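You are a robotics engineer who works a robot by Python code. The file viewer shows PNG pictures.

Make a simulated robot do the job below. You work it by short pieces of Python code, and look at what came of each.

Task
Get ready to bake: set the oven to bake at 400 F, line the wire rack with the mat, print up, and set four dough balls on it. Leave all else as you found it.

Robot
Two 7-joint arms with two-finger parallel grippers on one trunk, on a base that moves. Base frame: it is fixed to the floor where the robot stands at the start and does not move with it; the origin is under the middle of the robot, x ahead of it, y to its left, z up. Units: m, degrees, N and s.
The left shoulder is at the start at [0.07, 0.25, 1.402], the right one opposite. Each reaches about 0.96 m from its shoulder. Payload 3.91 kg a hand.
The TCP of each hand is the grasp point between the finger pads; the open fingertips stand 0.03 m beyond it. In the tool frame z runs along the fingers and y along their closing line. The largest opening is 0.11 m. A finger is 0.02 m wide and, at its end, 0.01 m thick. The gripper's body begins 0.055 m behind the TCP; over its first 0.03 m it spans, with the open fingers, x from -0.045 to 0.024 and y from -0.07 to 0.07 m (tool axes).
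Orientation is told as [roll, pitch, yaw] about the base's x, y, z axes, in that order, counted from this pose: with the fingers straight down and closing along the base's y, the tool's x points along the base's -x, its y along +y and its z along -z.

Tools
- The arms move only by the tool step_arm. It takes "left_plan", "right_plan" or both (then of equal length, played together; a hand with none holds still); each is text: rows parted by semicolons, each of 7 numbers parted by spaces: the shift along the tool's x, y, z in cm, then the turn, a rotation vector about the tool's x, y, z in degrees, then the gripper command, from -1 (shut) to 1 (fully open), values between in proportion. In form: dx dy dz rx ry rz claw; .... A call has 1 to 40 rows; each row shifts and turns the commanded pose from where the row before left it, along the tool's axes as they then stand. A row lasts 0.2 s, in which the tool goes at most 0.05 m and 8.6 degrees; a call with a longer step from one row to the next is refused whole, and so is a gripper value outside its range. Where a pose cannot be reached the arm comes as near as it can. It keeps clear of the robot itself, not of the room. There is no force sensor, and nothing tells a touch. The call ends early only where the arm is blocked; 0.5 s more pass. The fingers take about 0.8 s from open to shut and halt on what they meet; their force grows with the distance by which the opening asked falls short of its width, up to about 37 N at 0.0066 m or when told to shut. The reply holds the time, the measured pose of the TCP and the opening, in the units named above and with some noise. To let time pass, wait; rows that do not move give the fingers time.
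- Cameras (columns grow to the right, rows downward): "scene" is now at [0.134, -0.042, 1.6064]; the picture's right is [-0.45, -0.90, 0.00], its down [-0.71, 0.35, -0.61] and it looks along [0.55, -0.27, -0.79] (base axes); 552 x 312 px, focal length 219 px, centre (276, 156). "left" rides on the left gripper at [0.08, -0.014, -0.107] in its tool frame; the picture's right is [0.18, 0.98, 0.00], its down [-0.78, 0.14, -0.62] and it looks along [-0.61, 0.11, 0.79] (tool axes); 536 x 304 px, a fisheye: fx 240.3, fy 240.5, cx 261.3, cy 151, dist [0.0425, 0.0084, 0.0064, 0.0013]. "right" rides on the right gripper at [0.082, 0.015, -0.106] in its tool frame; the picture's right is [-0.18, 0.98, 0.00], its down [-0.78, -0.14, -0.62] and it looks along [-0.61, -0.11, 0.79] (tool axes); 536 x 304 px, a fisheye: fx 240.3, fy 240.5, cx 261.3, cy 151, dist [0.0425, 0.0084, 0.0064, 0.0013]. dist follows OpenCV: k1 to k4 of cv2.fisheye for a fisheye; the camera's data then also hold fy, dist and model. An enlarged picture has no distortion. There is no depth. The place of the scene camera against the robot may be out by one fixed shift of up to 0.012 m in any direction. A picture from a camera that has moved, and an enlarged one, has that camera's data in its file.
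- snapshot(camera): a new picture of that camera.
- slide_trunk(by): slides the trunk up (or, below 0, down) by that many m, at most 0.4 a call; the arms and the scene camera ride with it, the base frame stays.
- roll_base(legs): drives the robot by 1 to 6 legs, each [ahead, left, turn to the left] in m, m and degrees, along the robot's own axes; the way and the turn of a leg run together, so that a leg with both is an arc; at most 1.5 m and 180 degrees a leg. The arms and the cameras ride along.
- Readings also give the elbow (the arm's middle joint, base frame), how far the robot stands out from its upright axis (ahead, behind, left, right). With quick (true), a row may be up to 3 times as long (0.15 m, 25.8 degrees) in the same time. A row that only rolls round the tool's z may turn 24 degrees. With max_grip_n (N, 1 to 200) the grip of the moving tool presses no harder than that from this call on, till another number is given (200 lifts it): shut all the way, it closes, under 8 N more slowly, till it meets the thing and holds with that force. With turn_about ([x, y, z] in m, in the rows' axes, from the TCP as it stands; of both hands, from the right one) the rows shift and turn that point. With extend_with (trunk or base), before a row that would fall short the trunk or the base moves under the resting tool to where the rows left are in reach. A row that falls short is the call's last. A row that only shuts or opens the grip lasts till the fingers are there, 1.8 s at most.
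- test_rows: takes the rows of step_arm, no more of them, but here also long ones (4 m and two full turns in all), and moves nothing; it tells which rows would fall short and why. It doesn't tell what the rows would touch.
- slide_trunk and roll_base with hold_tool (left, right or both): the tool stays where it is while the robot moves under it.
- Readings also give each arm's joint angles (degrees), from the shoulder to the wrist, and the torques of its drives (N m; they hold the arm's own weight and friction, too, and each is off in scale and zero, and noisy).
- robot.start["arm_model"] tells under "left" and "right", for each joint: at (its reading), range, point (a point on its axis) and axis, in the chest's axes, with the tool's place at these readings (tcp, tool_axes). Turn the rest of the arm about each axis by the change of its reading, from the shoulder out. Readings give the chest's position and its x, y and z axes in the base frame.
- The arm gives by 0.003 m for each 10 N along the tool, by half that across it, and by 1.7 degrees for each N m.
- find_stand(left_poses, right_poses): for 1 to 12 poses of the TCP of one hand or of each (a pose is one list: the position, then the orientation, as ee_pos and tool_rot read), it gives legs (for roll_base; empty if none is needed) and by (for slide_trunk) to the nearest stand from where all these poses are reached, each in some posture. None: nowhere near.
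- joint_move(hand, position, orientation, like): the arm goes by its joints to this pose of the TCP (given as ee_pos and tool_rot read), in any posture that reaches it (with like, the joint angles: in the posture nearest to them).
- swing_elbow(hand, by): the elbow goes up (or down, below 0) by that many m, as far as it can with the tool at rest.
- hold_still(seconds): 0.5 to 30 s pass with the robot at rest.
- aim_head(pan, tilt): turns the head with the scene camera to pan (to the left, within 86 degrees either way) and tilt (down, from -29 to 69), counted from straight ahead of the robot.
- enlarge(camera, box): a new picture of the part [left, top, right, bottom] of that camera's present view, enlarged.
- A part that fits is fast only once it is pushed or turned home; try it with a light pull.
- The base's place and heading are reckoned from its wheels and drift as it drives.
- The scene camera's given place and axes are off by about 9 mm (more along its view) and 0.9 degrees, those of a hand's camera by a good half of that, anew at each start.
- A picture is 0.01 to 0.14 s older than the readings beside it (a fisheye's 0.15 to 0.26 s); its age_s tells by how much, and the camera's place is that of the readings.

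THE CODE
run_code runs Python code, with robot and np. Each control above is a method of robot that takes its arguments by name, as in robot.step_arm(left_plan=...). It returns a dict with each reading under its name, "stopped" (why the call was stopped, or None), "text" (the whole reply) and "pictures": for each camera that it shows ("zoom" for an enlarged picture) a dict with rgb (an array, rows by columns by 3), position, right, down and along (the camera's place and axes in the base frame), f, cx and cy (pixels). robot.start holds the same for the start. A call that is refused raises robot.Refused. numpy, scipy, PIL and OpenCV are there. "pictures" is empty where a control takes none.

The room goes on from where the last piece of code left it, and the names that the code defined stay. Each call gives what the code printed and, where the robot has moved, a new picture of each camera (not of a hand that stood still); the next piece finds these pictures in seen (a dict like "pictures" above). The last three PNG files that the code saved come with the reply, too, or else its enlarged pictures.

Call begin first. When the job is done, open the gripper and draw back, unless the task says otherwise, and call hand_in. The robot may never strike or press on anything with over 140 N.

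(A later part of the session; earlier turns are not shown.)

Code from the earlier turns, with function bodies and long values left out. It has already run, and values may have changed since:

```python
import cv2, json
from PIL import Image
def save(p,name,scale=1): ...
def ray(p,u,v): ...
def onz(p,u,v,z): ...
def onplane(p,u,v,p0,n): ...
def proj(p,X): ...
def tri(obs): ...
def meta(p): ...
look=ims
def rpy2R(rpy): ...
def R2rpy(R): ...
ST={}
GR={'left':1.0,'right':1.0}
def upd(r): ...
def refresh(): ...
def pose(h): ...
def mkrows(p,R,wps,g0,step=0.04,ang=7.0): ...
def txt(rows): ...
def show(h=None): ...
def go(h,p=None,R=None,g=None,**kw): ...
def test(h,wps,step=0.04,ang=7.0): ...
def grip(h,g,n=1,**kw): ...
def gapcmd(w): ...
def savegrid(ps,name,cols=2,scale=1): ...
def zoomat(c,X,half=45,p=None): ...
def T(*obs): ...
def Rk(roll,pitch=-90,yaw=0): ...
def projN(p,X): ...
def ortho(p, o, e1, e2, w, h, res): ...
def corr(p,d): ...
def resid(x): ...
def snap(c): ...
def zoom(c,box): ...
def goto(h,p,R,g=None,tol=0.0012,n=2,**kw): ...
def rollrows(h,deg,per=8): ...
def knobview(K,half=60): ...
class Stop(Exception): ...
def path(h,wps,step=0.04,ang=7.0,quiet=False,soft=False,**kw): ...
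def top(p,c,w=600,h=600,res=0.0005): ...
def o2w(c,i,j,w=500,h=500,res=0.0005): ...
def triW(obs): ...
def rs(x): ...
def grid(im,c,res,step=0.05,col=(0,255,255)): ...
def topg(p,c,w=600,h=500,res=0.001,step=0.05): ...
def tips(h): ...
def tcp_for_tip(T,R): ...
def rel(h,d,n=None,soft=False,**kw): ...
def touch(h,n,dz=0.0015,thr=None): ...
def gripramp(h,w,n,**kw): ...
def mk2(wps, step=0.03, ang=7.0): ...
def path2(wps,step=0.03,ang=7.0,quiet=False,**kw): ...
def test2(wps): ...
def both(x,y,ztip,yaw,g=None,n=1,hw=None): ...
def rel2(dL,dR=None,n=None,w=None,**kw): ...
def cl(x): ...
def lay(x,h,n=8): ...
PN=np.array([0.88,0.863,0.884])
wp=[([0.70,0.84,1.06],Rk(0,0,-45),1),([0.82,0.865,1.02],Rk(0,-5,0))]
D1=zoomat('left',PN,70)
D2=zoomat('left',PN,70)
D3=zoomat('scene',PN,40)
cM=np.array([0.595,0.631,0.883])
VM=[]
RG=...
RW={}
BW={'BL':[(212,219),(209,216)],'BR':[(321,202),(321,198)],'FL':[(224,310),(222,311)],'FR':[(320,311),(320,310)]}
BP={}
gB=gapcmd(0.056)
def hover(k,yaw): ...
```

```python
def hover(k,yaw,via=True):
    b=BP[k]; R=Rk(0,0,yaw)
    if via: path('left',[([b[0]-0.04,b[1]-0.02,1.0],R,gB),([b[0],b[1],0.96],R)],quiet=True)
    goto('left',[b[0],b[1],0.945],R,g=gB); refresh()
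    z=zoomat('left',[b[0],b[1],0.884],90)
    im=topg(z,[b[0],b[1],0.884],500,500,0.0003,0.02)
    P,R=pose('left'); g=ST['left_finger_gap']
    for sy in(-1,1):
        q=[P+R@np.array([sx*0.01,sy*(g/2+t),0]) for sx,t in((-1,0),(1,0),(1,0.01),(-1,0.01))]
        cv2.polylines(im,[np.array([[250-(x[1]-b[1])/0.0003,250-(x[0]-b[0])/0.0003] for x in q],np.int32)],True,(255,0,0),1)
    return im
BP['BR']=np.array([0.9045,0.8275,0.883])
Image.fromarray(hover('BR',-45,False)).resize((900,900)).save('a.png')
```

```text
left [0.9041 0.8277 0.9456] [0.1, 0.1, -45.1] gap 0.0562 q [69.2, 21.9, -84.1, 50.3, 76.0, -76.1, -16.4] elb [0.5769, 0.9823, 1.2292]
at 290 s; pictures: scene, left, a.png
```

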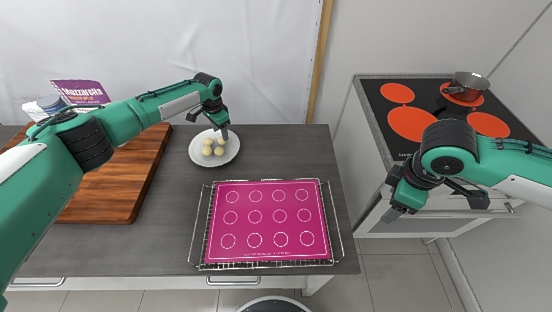

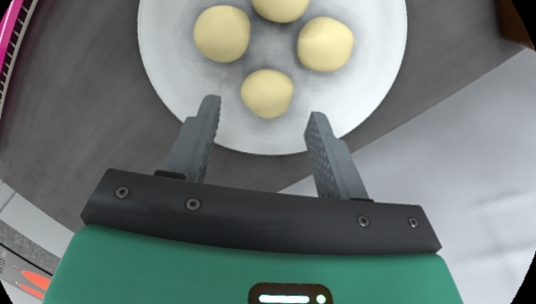

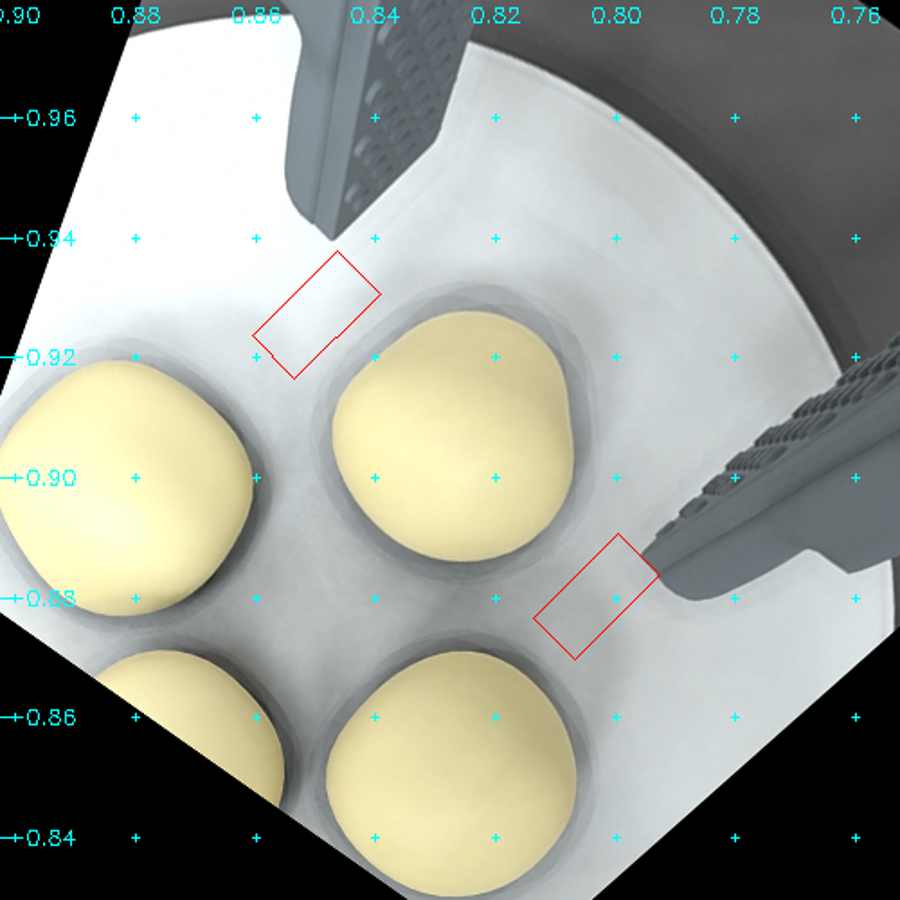

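```python
ZP=0.9025
def pick(k,yaw,xy=None):
    b=BP[k] if xy is None else xy; R=Rk(0,0,yaw)
    goto('left',[b[0],b[1],ZP],R,step=0.012)
    grip('left',-1,max_grip_n=4); grip('left',-1,n=2)
    print('z',ST['left_ee_pos']); zp=ST['left_ee_pos'][2]
    rel('left',[0,0,0.08],n=6); show('left'); return zp
zp=pick('BR',-45,[0.9055,0.8275])
save(zoom('left',[150,20,400,200]),'a.png',1.5)
```

```text
left [0.9054 0.8282 0.9021] [0.0, -0.4, -44.6] gap 0.0562 q [66.0, 19.1, -83.3, 43.9, 75.0, -72.4, -19.2] elb [0.5754, 0.9646, 1.208]
gap 0.0245 None
gap 0.0215 None
z [0.9043, 0.8273, 0.9024]
left [0.904  0.8284 0.9824] [0.0, 0.1, -44.5] gap 0.0179 q [72.0, 24.2, -83.6, 54.9, 77.1, -79.5, -14.0] elb [0.5786, 1.0017, 1.2484]
at 298 s; pictures: scene, left, a.png
```

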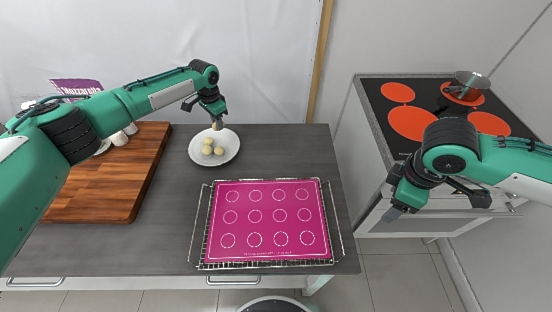

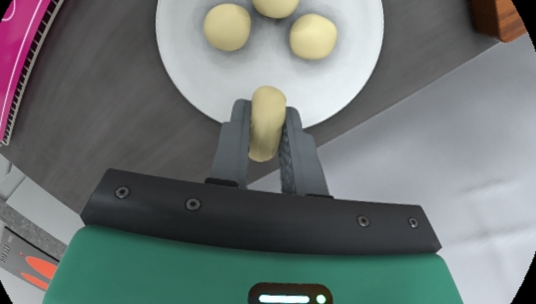

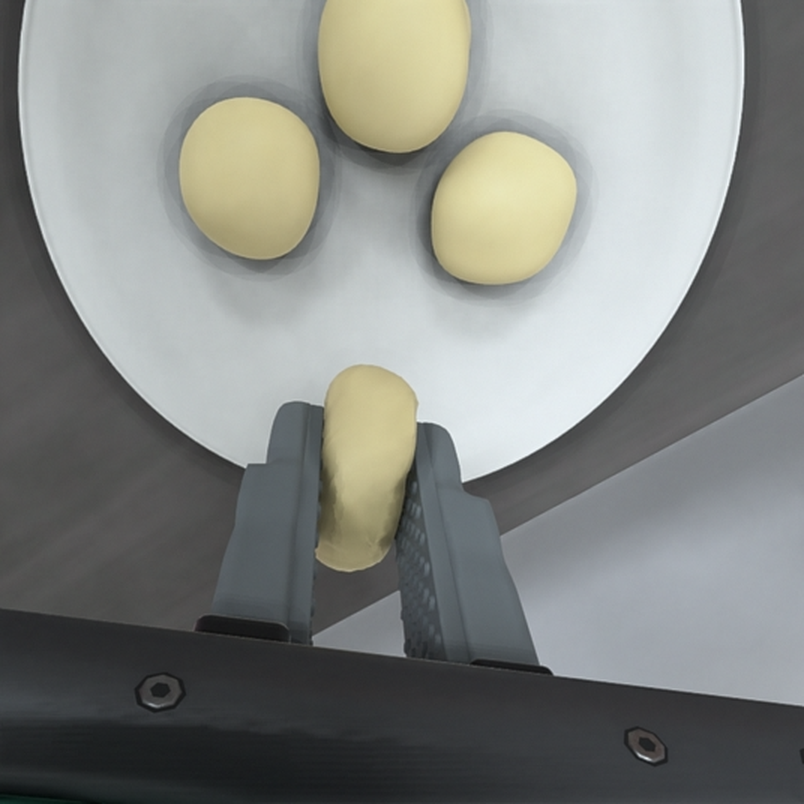

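```python
GR['left']=gapcmd(0.0145)
rel('left',[0,0,-0.078],n=3)
print(ST['left_finger_gap'])
grip('left',gapcmd(0.06))
a=zoom('left',[170,40,370,200])
rel('left',[0,0,0.045],n=3)
b=zoom('left',[170,20,370,180])
upd(robot.hold_still(seconds=5))
c=zoom('left',[170,20,370,180])
savegrid([a,b,c],'a.png',cols=3)
save(zoomat('scene',[0.88,0.855,0.88],30),'b.png',2)
```

```text
0.018
gap 0.0603 None
at 306 s; pictures: scene, left, a.png, b.png
```

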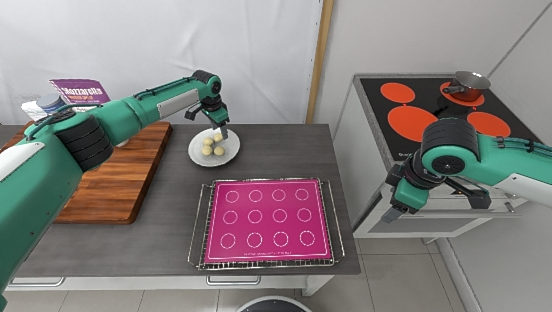

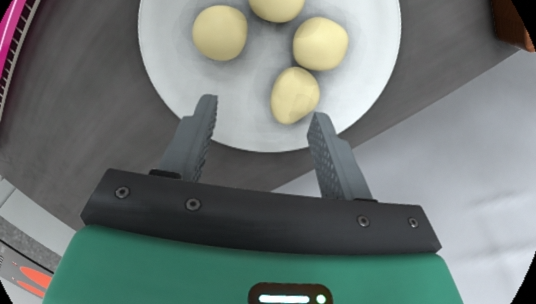

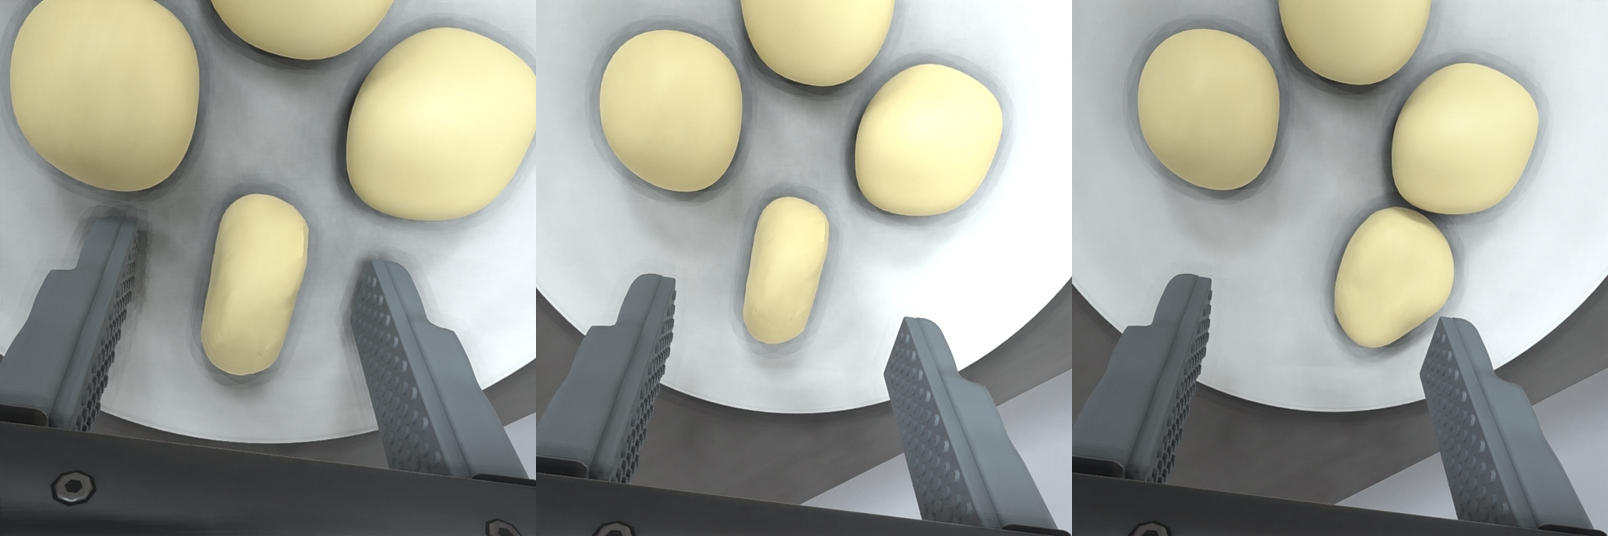

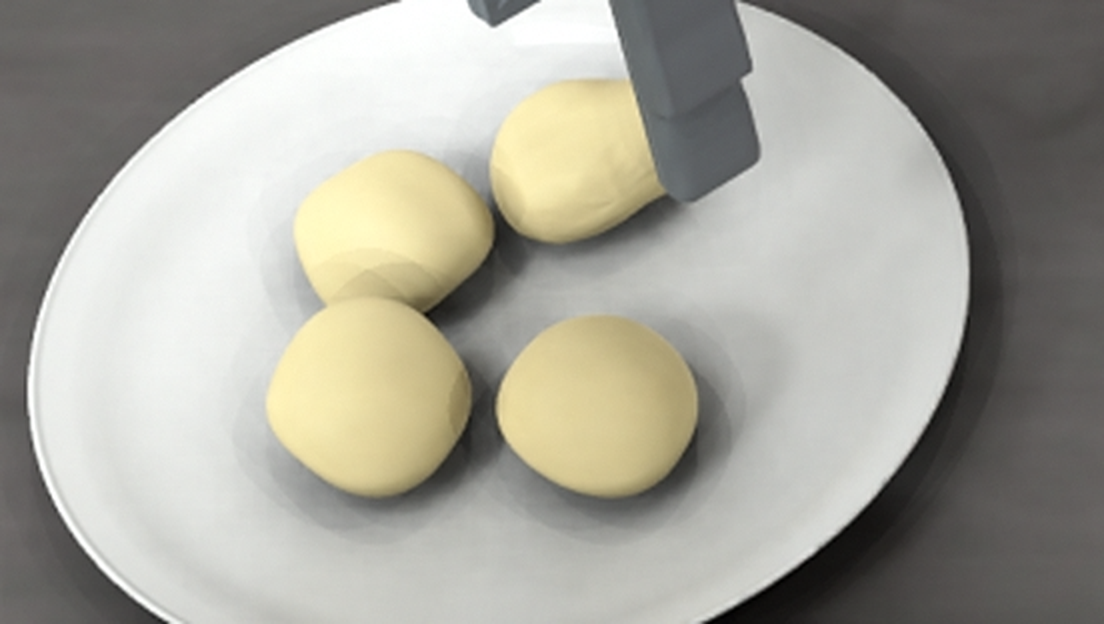

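```python
rel('left',[0,0,0.03],n=2); grip('left',1)
cD=np.array([0.905,0.845,0.878])
def views_of(c,poses,half=45):
    out=[]
    for p,R in poses:
        go('left',p,R,quiet=True); refresh(); out.append(zoomat('left',c,half))
    return out
E=views_of(cD,[([0.92,0.83,0.975],Rk(0,0,-45)),([0.92,0.845,0.975],Rk(0,0,10))])
upd(robot.hold_still(seconds=20))
E.append(zoomat('left',cD,45))
E+=[zoomat('scene',cD,20)]
savegrid(E,'a.png',cols=2,scale=1.2)
savegrid([topg(v,cD,400,400,0.0003,0.02) for v in E],'b.png',cols=4)
```

```text
gap 0.1103 None
at 332 s; pictures: scene, left, a.png, b.png
```

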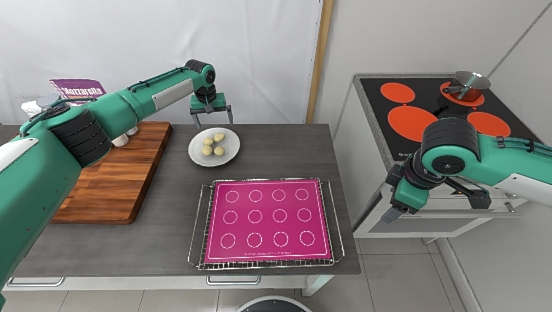

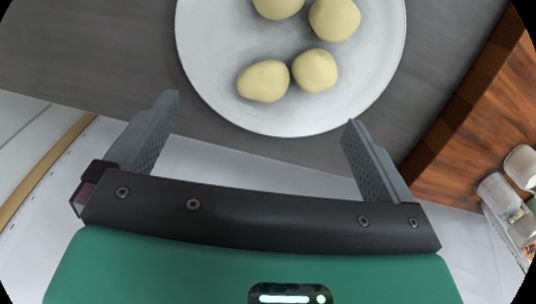

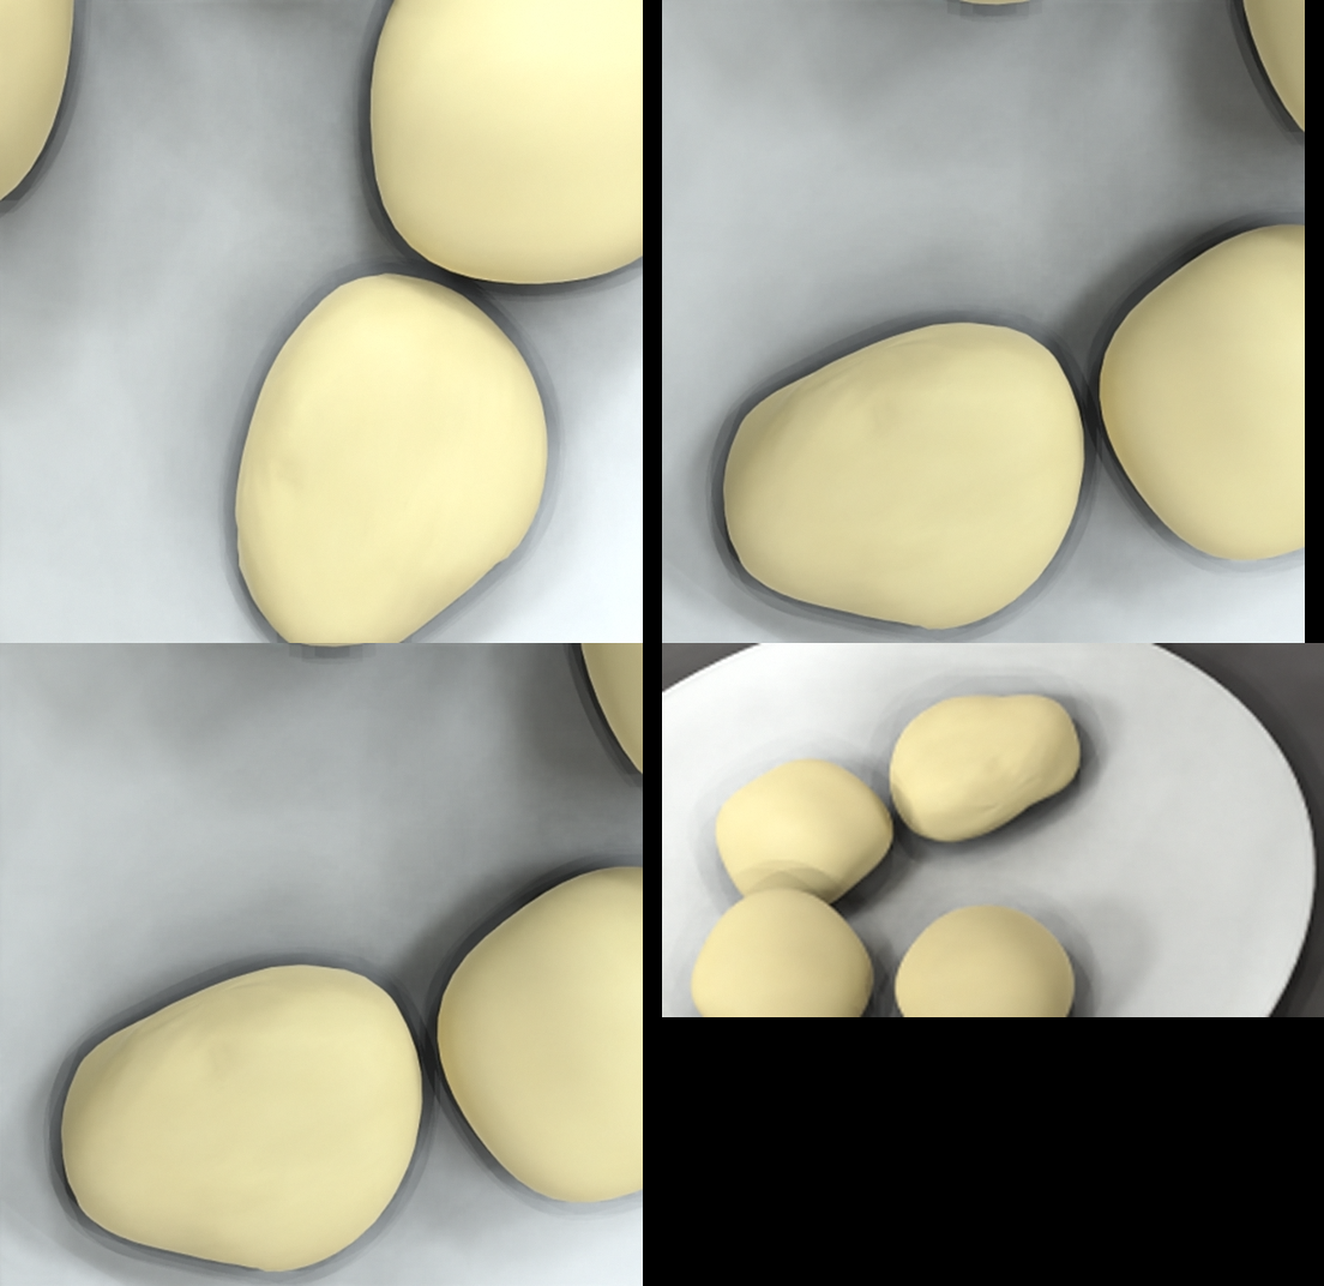

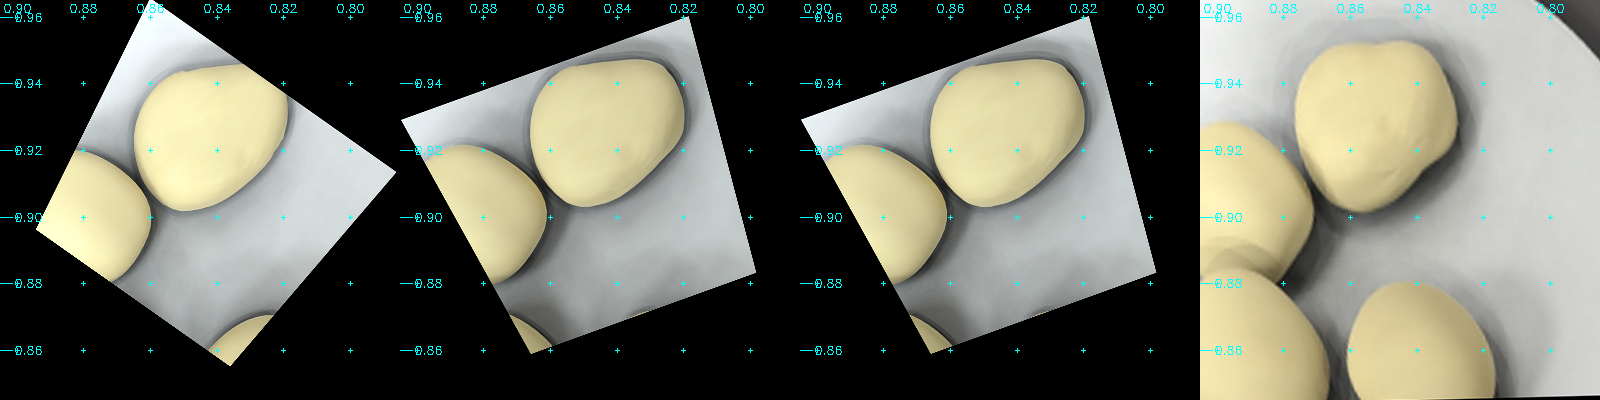

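```python
from scipy import ndimage as ndi
def doughmask(im):
    f=im.astype(int); return ((f[...,0]-f[...,2])>28)&((f[...,1]-f[...,2])>22)&(f[...,0]>110)
def hover(b,yaw,via=True,zc=0.883,zh=0.945,w=0.056):
    R=Rk(0,0,yaw)
    if via: path('left',[([b[0]-0.03,b[1]-0.02,1.0],R,gapcmd(w)),([b[0],b[1],zh+0.012],R)],quiet=True)
    goto('left',[b[0],b[1],zh],R,g=gapcmd(w)); refresh()
    return look(b,zc)
def look(b,zc=0.883):
    P,R=pose('left'); c=np.array([b[0],b[1],zc]); res=0.00025
    z=zoomat('left',c,90)
    e1=R[:,1].copy(); e1[2]=0; e1/=np.linalg.norm(e1); e2=np.array([-e1[1],e1[0],0]); e2=e2 if e2@R[:,0]>0 else -e2
    e1=np.cross([0,0,1],e2)   # picture right, with the camera at the bottom
    im=ortho(z,c,e1,e2,500,500,res)
    m=ndi.binary_opening(doughmask(im),iterations=3)
    er=ndi.binary_erosion(m,iterations=45); lab,n=ndi.label(er)
    out=None
    if n:
        d,idx=ndi.distance_transform_edt(lab==0,return_indices=True); L=lab[idx[0],idx[1]]
        mm=m&(L==L[250,250])&(d<75); jj,ii=np.nonzero(mm)
        w=(ii.max()-ii.min()+1)*res; l=(jj.max()-jj.min()+1)*res
        cc=c+res*(((ii.max()+ii.min())/2-250)*e1+((jj.max()+jj.min())/2-250)*e2)
        print('width along closing %.4f, across %.4f, centre'%(w,l),cc); out=(cc,w,l)
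        cv2.rectangle(im,(ii.min(),jj.min()),(ii.max(),jj.max()),(0,200,0),1)
    g=ST['left_finger_gap']
    for sy in(-1,1):
        q=[P+R@np.array([sx*0.01,sy*(g/2+t),0])-c for sx,t in((-1,0),(1,0),(1,0.01),(-1,0.01))]
        cv2.polylines(im,[np.array([[250+x@e1/res,250+x@e2/res] for x in q],np.int32)],True,(255,0,0),1)
    Image.fromarray(im).resize((800,800)).save('a.png')
    return out
m=hover([0.851,0.830],-80)
```

```text
left [0.8491 0.8298 0.9447] [0.0, 0.2, -79.8] gap 0.056 q [68.5, 30.3, -86.9, 67.4, 75.5, -75.6, -41.8] elb [0.5542, 1.0342, 1.2324]
width along closing 0.0410, across 0.0433, centre [0.8496 0.8285 0.883 ]
at 338 s; pictures: scene, left, a.png
```

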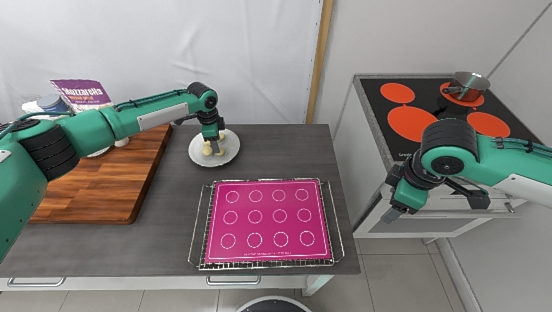

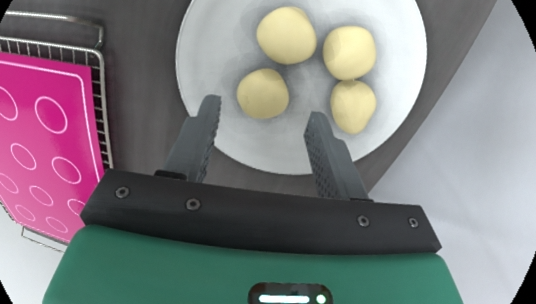

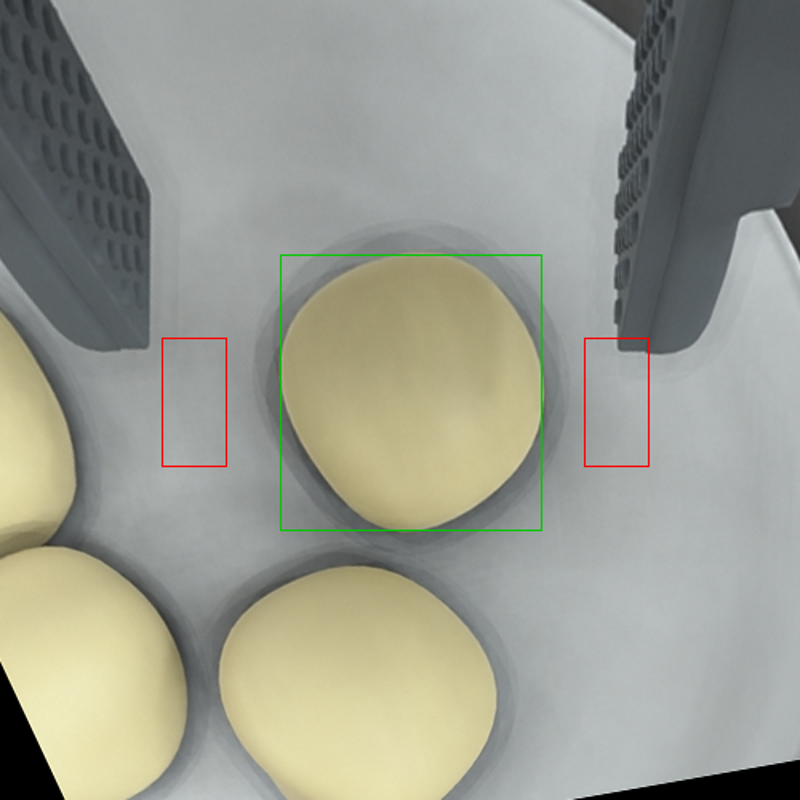

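```python
R=Rk(0,0,-80)
goto('left',[m[0][0],m[0][1],0.9025],R,step=0.012)
gripramp('left',0.044,2,max_grip_n=3)
gripramp('left',0.036,4)
a=zoom('left',[190,50,340,180])
zp=ST['left_ee_pos'][2]
rel('left',[0,0,0.015],n=4); show('left')
b=zoom('left',[190,50,340,180])
savegrid([a,b],'a.png')
```

```text
left [0.8462 0.8292 0.9017] [-0.2, 0.1, -79.8] gap 0.056 q [65.8, 28.2, -88.4, 63.0, 74.9, -71.8, -43.2] elb [0.5526, 1.0225, 1.2161]
gap 0.0452 None [0.8465, 0.8296, 0.9022] [39.1, 2.49, 6.05, 2.62, 0.01, -0.27, -0.05]
gap 0.0341 None [0.8484, 0.8287, 0.9034] [37.45, 3.25, 5.71, 2.86, -0.01, -0.14, -0.05]
left [0.8477 0.832  0.9186] [-0.4, 0.1, -79.8] gap 0.0364 q [66.8, 29.1, -87.7, 64.8, 75.1, -73.4, -42.7] elb [0.553, 1.0292, 1.2231]
at 344 s; pictures: scene, left, a.png
```

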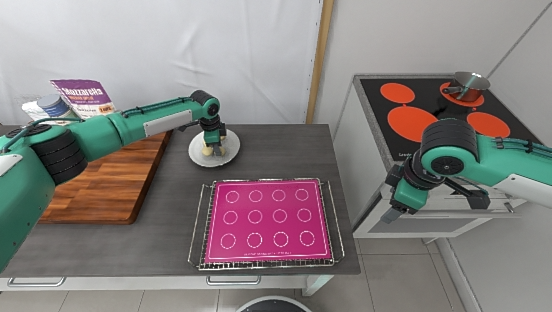

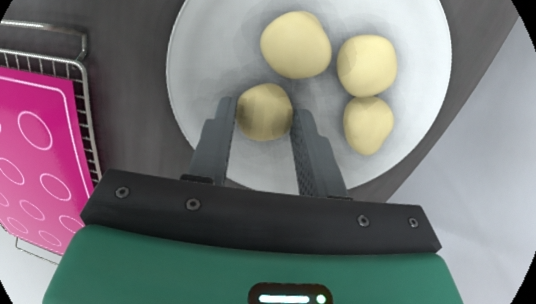

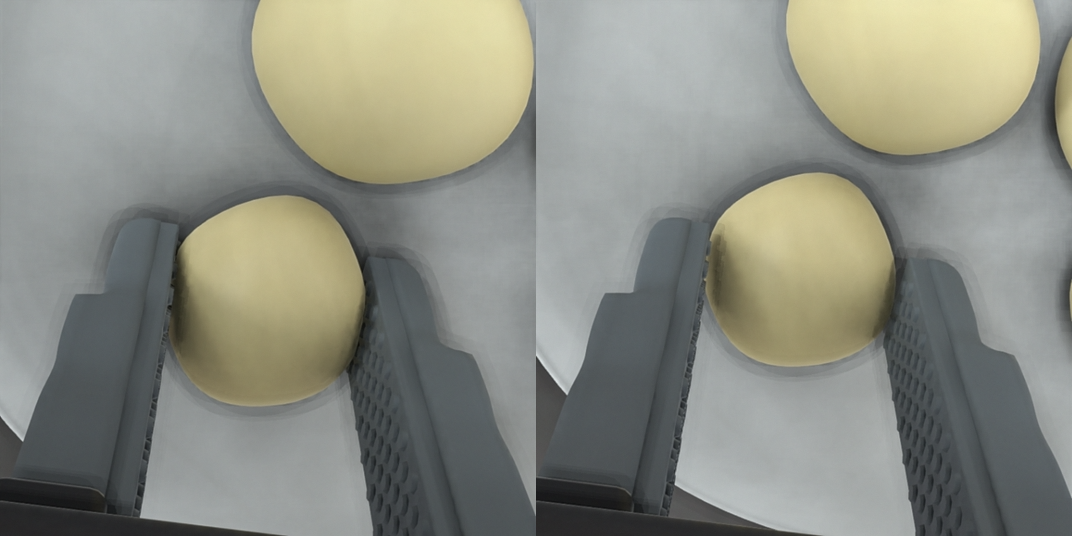

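```python
rel('left',[0,0,-0.016],n=4); show('left')
grip('left',gapcmd(0.030),max_grip_n=1)
for i in range(2): grip('left',GR['left'])
zp=ST['left_ee_pos'][2]
a=zoom('left',[190,50,340,180])
rel('left',[0,0,0.015],n=4); show('left')
b=zoom('left',[190,50,340,180])
savegrid([a,b],'a.png')
```

```text
left [0.8472 0.8297 0.902 ] [-0.1, 0.1, -79.9] gap 0.0364 q [65.5, 28.3, -87.7, 63.1, 74.6, -72.1, -43.3] elb [0.5522, 1.0236, 1.2118]
gap 0.0326 None
gap 0.0326 None
gap 0.0325 None
left [0.848  0.8275 0.9158] [0.1, 0.3, -79.8] gap 0.0284 q [66.4, 29.2, -87.4, 65.2, 74.3, -73.3, -42.3] elb [0.5507, 1.0286, 1.2203]
at 348 s; pictures: scene, left, a.png
```

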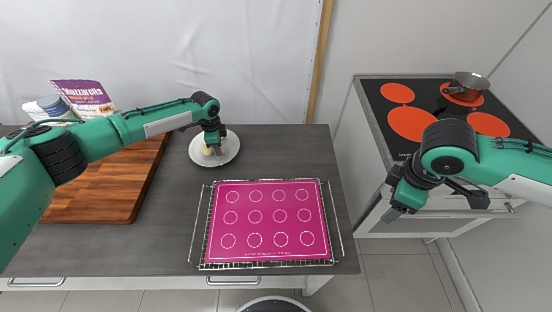

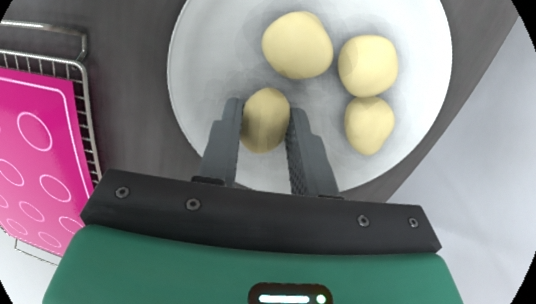

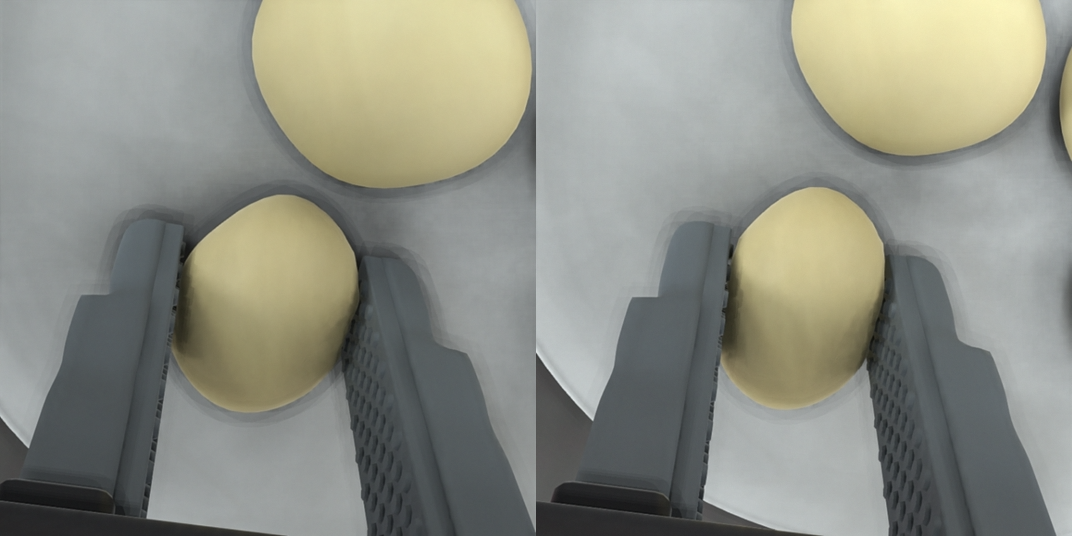

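```python
go('right',[0.52,0.20,1.08],Rk(0,0,45))
rel('left',[0,0,0.05],n=4); show('left')
R=Rk(0,0,-80); t=RW['f4']
path('left',[([t[0],t[1],0.97],R)],step=0.03)
goto('left',[t[0],t[1],0.932],R,step=0.01)
save(zoom('left',[170,30,370,190]),'a.png',1.5)
save(zoomat('scene',[t[0],t[1],0.905],30),'b.png',2)
```

```text
right [0.5176 0.1987 1.0802] [-0.1, -0.1, 44.7] gap 0.0748 q [49.6, 88.8, -66.8, 134.2, 77.2, -78.2, 2.1] elb [0.2531, -0.0512, 1.3534]
left [0.8475 0.8287 0.9679] [-0.4, 0.1, -79.8] gap 0.0301 q [70.5, 31.4, -87.2, 69.8, 76.8, -77.4, -40.7] elb [0.5541, 1.0418, 1.2468]
left [0.524 0.508 0.966] [0.4, 0.1, -80.2] gap 0.0301 q [61.0, 6.5, -95.5, 106.0, 59.4, -90.1, 20.4] elb [0.5705, 0.8783, 1.1695]
left [0.5269 0.5081 0.9306] [0.1, 0.0, -79.8] gap 0.0301 q [59.3, 6.3, -97.8, 102.2, 57.6, -86.3, 18.9] elb [0.5657, 0.879, 1.1571]
at 357 s; pictures: scene, right, left, a.png, b.png
```

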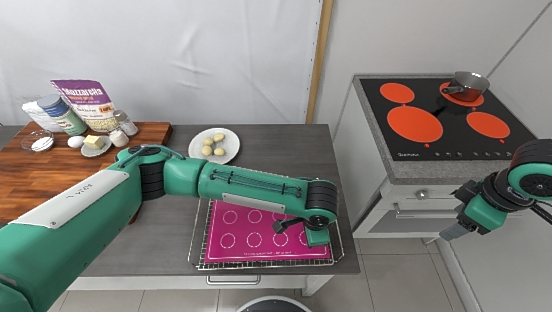

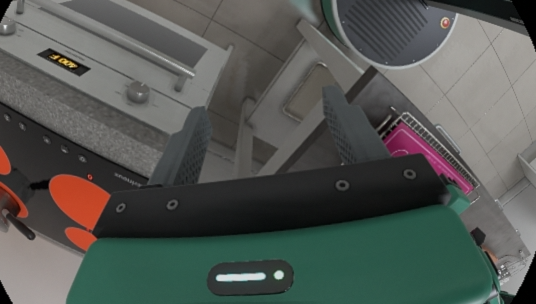

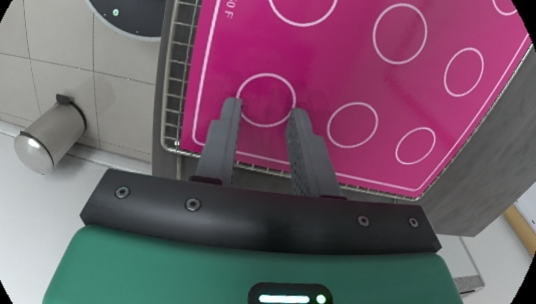

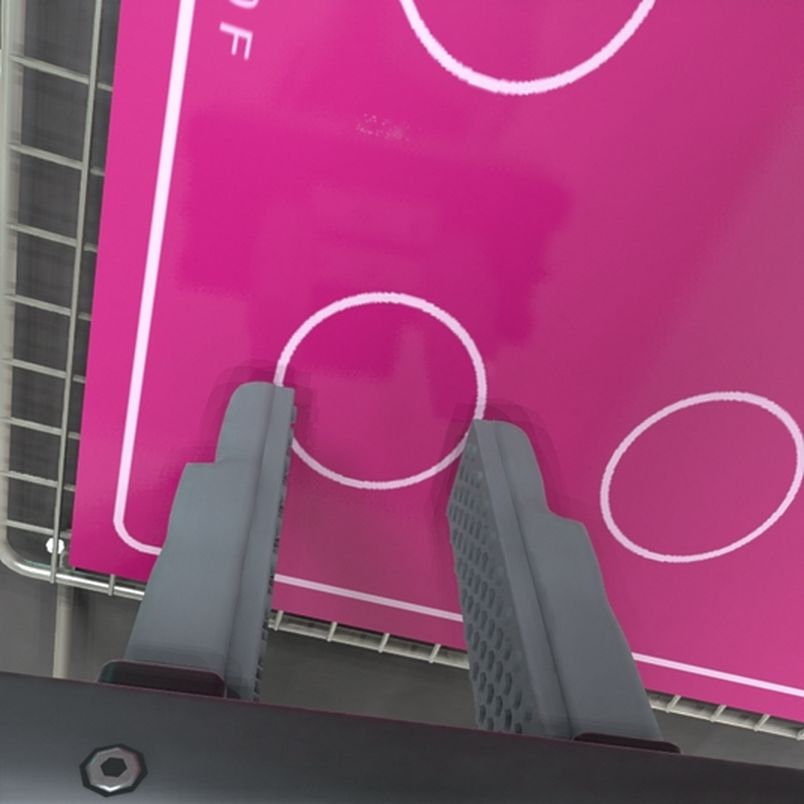

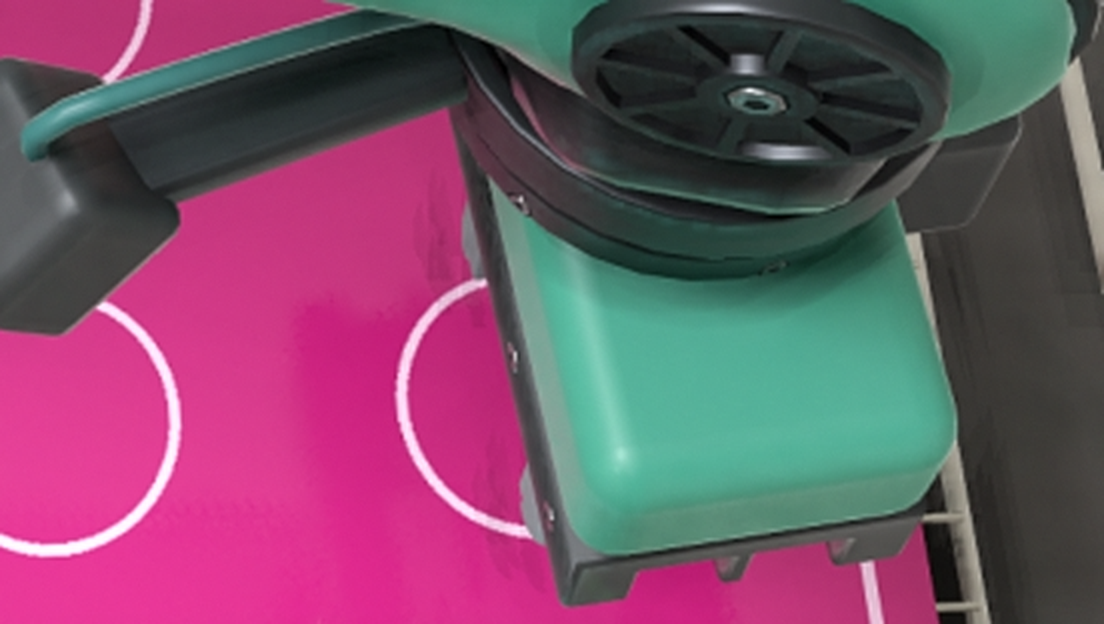

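```python
rel('left',[0,0,0.07],n=3)
path('left',[([0.86,0.85,0.99],Rk(0,0,-45),gapcmd(0.07))])
def trace(h,g,n,**kw):
    GR[h]=g; out=[]
    for i in range(n):
        r=upd(robot.step_arm(**{h+'_plan':txt([[0]*6+[g]])},**kw)); out.append((ST['t'],ST[h+'_finger_gap']))
    print(out)
trace('left',gapcmd(0.06),2,max_grip_n=1)
trace('left',gapcmd(0.036),4)
trace('left',gapcmd(0.06),2)
trace('left',-1,3)
grip('left',1)
go('left',[0.87,0.85,0.975],Rk(0,0,-45)); refresh()
cD=np.array([0.885,0.855,0.881])
z=zoomat('left',cD,90); Image.fromarray(topg(z,cD,700,700,0.00025,0.02)).save('a.png')
save(zoomat('scene',cD,25),'b.png',2)
```

```text
left [0.8608 0.8509 0.9893] [0.0, 0.4, -45.3] gap 0.0702 q [69.5, 32.2, -81.5, 68.2, 74.8, -81.5, -9.7] elb [0.5485, 1.0495, 1.2425]
[(361.8, 0.0599), (362.1, 0.0599)]
[(363.9, 0.0364), (364.2, 0.0364), (364.5, 0.0364), (364.8, 0.0364)]
[(365.4, 0.0599), (365.7, 0.0599)]
[(369.7, 0.0), (370.0, 0.0), (370.3, 0.0)]
gap 0.11 None
left [0.8704 0.8495 0.9741] [-0.4, 0.0, -45.0] gap 0.11 q [68.4, 30.4, -80.9, 64.3, 74.4, -80.1, -11.5] elb [0.5509, 1.038, 1.2368]
at 372 s; pictures: scene, left, a.png, b.png
```

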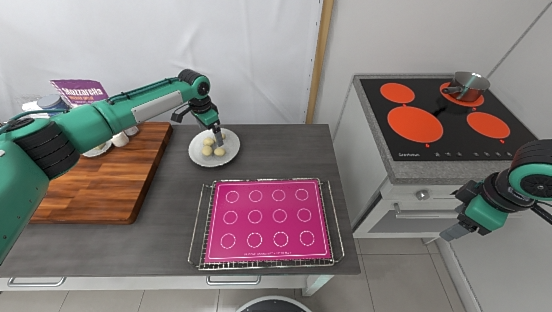

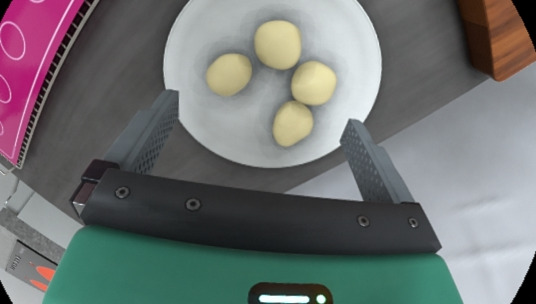

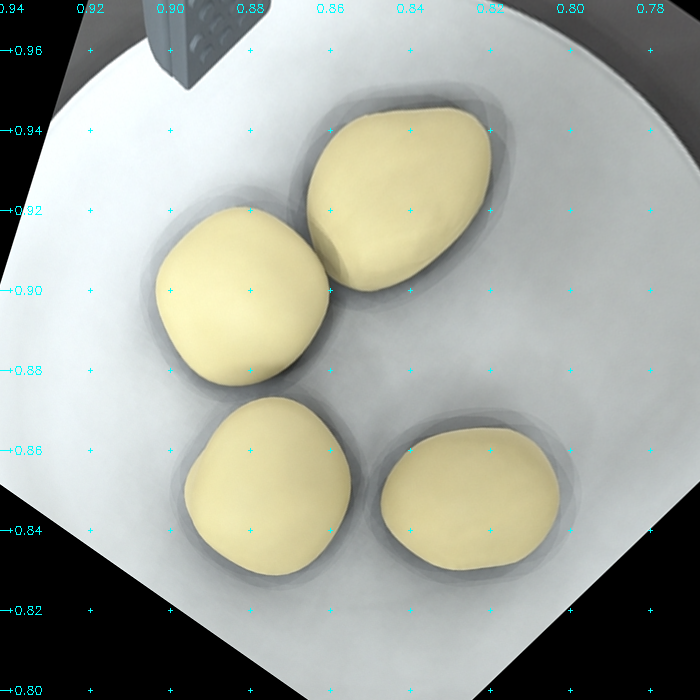

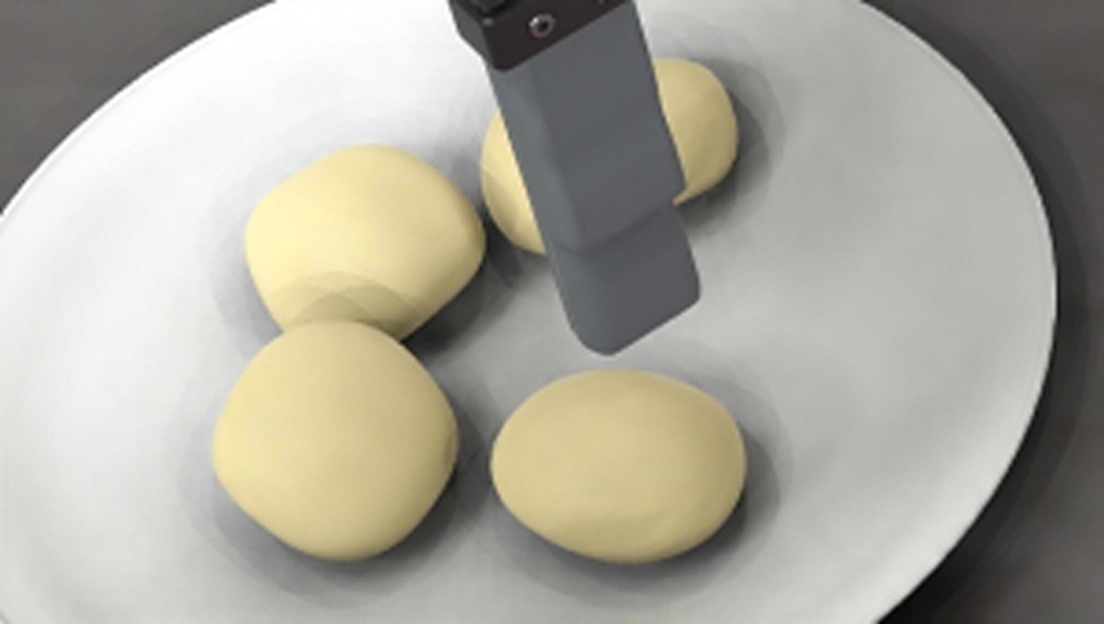

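```python
m=hover([0.848,0.825],-83,False,w=0.052)
R=Rk(0,0,-83)
goto('left',[m[0][0],m[0][1],0.902],R,step=0.012)
trace('left',-1,4,max_grip_n=1)
zp=ST['left_ee_pos'][2]
rel('left',[0,0,0.006],n=2); print(ST['t'],ST['left_finger_gap'])
rel('left',[0,0,0.008],n=2); print(ST['t'],ST['left_finger_gap'])
for i in range(3): refresh(); print(ST['t'],ST['left_finger_gap'])
save(zoom('left',[190,50,340,180]),'b.png')
```

```text
left [0.8483 0.8235 0.9444] [0.2, 0.1, -82.9] gap 0.065 q [67.4, 30.0, -85.0, 67.9, 73.8, -76.6, -44.2] elb [0.5522, 1.0356, 1.2246]
width along closing 0.0348, across 0.0450, centre [0.8467 0.8257 0.883 ]
left [0.8465 0.826  0.9004] [0.0, 0.1, -82.9] gap 0.0521 q [64.1, 28.2, -85.1, 63.7, 72.4, -73.1, -46.2] elb [0.5455, 1.0212, 1.2034]
[(380.4, 0.0313), (381.4, 0.0252), (381.7, 0.0251), (382.0, 0.0251)]
382.8 0.025
383.5 0.0252
384.0 0.0252
384.5 0.0252
385.0 0.0252
at 385 s; pictures: scene, left, a.png, b.png
```

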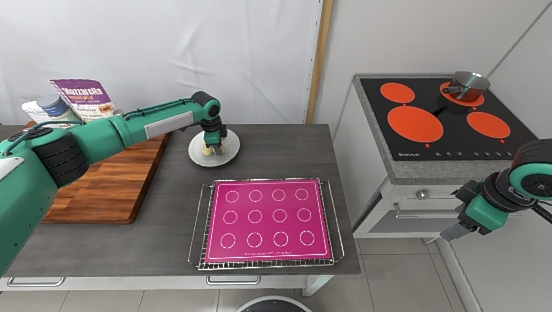

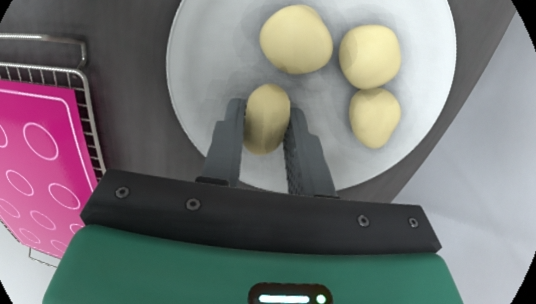

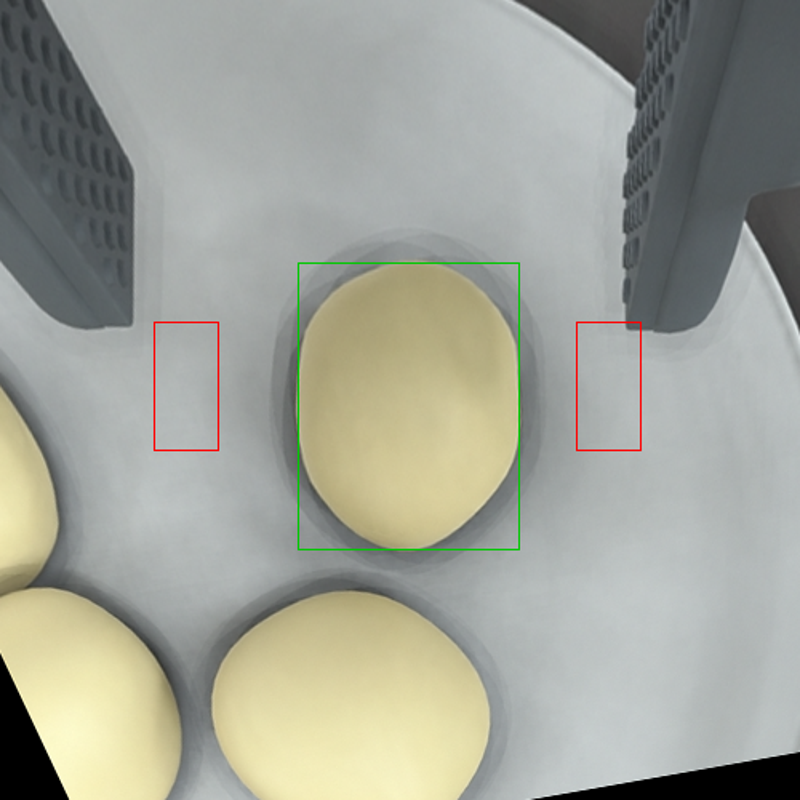

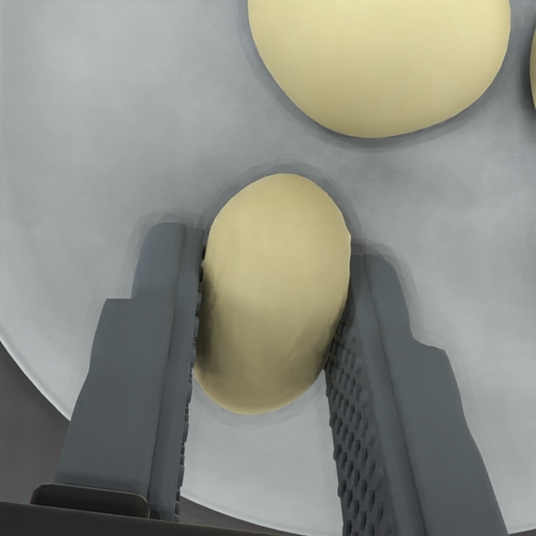

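```python
def held():
    z=zoom('left',[235,85,300,135]); f=doughmask(np.asarray(z['rgb'])).mean(); print('dough fraction %.2f gap %.4f'%(f,ST['left_finger_gap'])); return f>0.25
rel('left',[0,0,0.035],n=4); assert held()
R=Rk(0,0,-83); t=RW['f4']
path('left',[([0.70,0.70,0.95],R)],step=0.025); assert held()
path('left',[([t[0],t[1],0.95],R)],step=0.025); assert held()
goto('left',[t[0],t[1],0.931],R,step=0.008)
save(zoom('left',[170,30,370,190]),'a.png',1.5); print(zp)
```

```text
dough fraction 0.47 gap 0.0252
left [0.6999 0.6989 0.953 ] [0.2, -0.2, -82.8] gap 0.0252 q [64.3, 29.9, -88.7, 96.8, 66.1, -80.8, -14.6] elb [0.5428, 1.0311, 1.2097]
dough fraction 0.44 gap 0.0252
left [0.5264 0.5063 0.9469] [-0.3, -0.1, -82.8] gap 0.0252 q [57.3, 6.6, -94.0, 103.8, 56.7, -90.3, 15.0] elb [0.5564, 0.8773, 1.1469]
dough fraction 0.44 gap 0.0252
left [0.5287 0.5078 0.9309] [0.1, 0.2, -82.9] gap 0.0252 q [56.5, 6.5, -95.1, 101.9, 55.4, -89.1, 14.1] elb [0.5549, 0.875, 1.1426]
0.9028
at 393 s; pictures: scene, left, a.png
```

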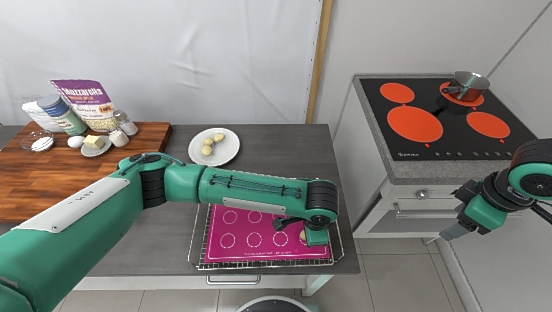

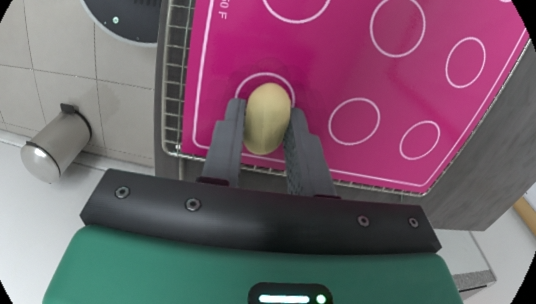

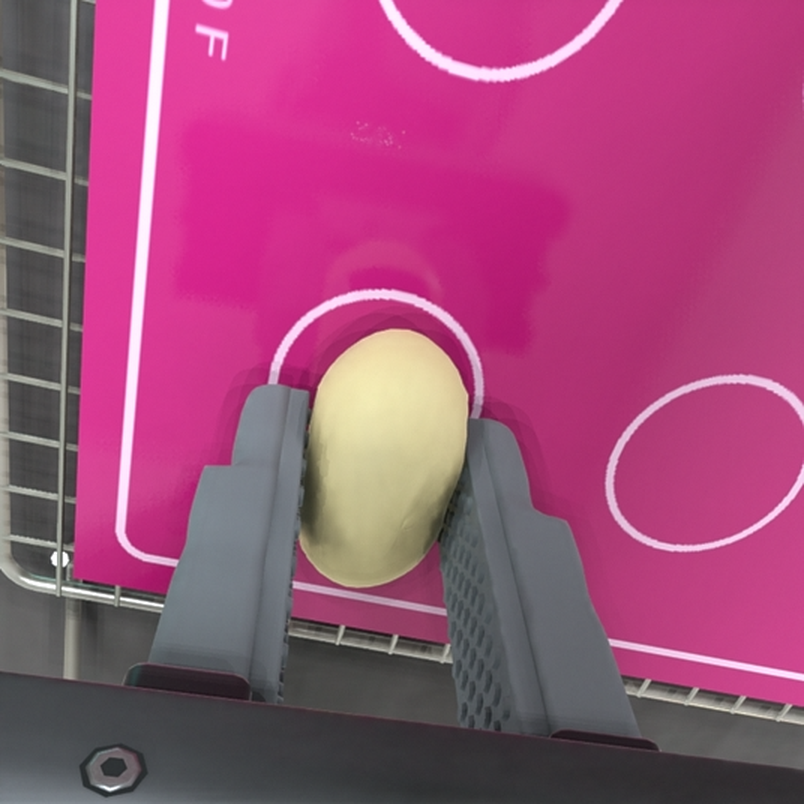

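```python
goto('left',[t[0],t[1],0.9243],R,step=0.003)
grip('left',gapcmd(0.062))
rel('left',[0,0,0.045],n=5)
upd(robot.hold_still(seconds=2))
ZC=0.905
m=look(t,ZC)
go('left',[t[0],t[1],0.97],Rk(0,0,7)); refresh()
import shutil; shutil.copy('a.png','b.png')
m2=look(m[0],ZC)
```

```text
left [0.5288 0.5079 0.9241] [0.0, -0.1, -82.8] gap 0.0252 q [55.9, 6.8, -95.4, 101.6, 54.7, -88.2, 13.8] elb [0.5541, 0.8771, 1.1376]
gap 0.0619 None
width along closing 0.0278, across 0.0467, centre [0.5278 0.5069 0.905 ]
left [0.5267 0.5069 0.9689] [0.1, 0.3, 7.0] gap 0.0619 q [46.3, 5.8, -80.7, 105.5, 48.3, -103.3, 97.8] elb [0.5149, 0.8714, 1.089]
width along closing 0.0445, across 0.0338, centre [0.5285 0.5056 0.905 ]
at 401 s; pictures: scene, left, b.png, a.png
```

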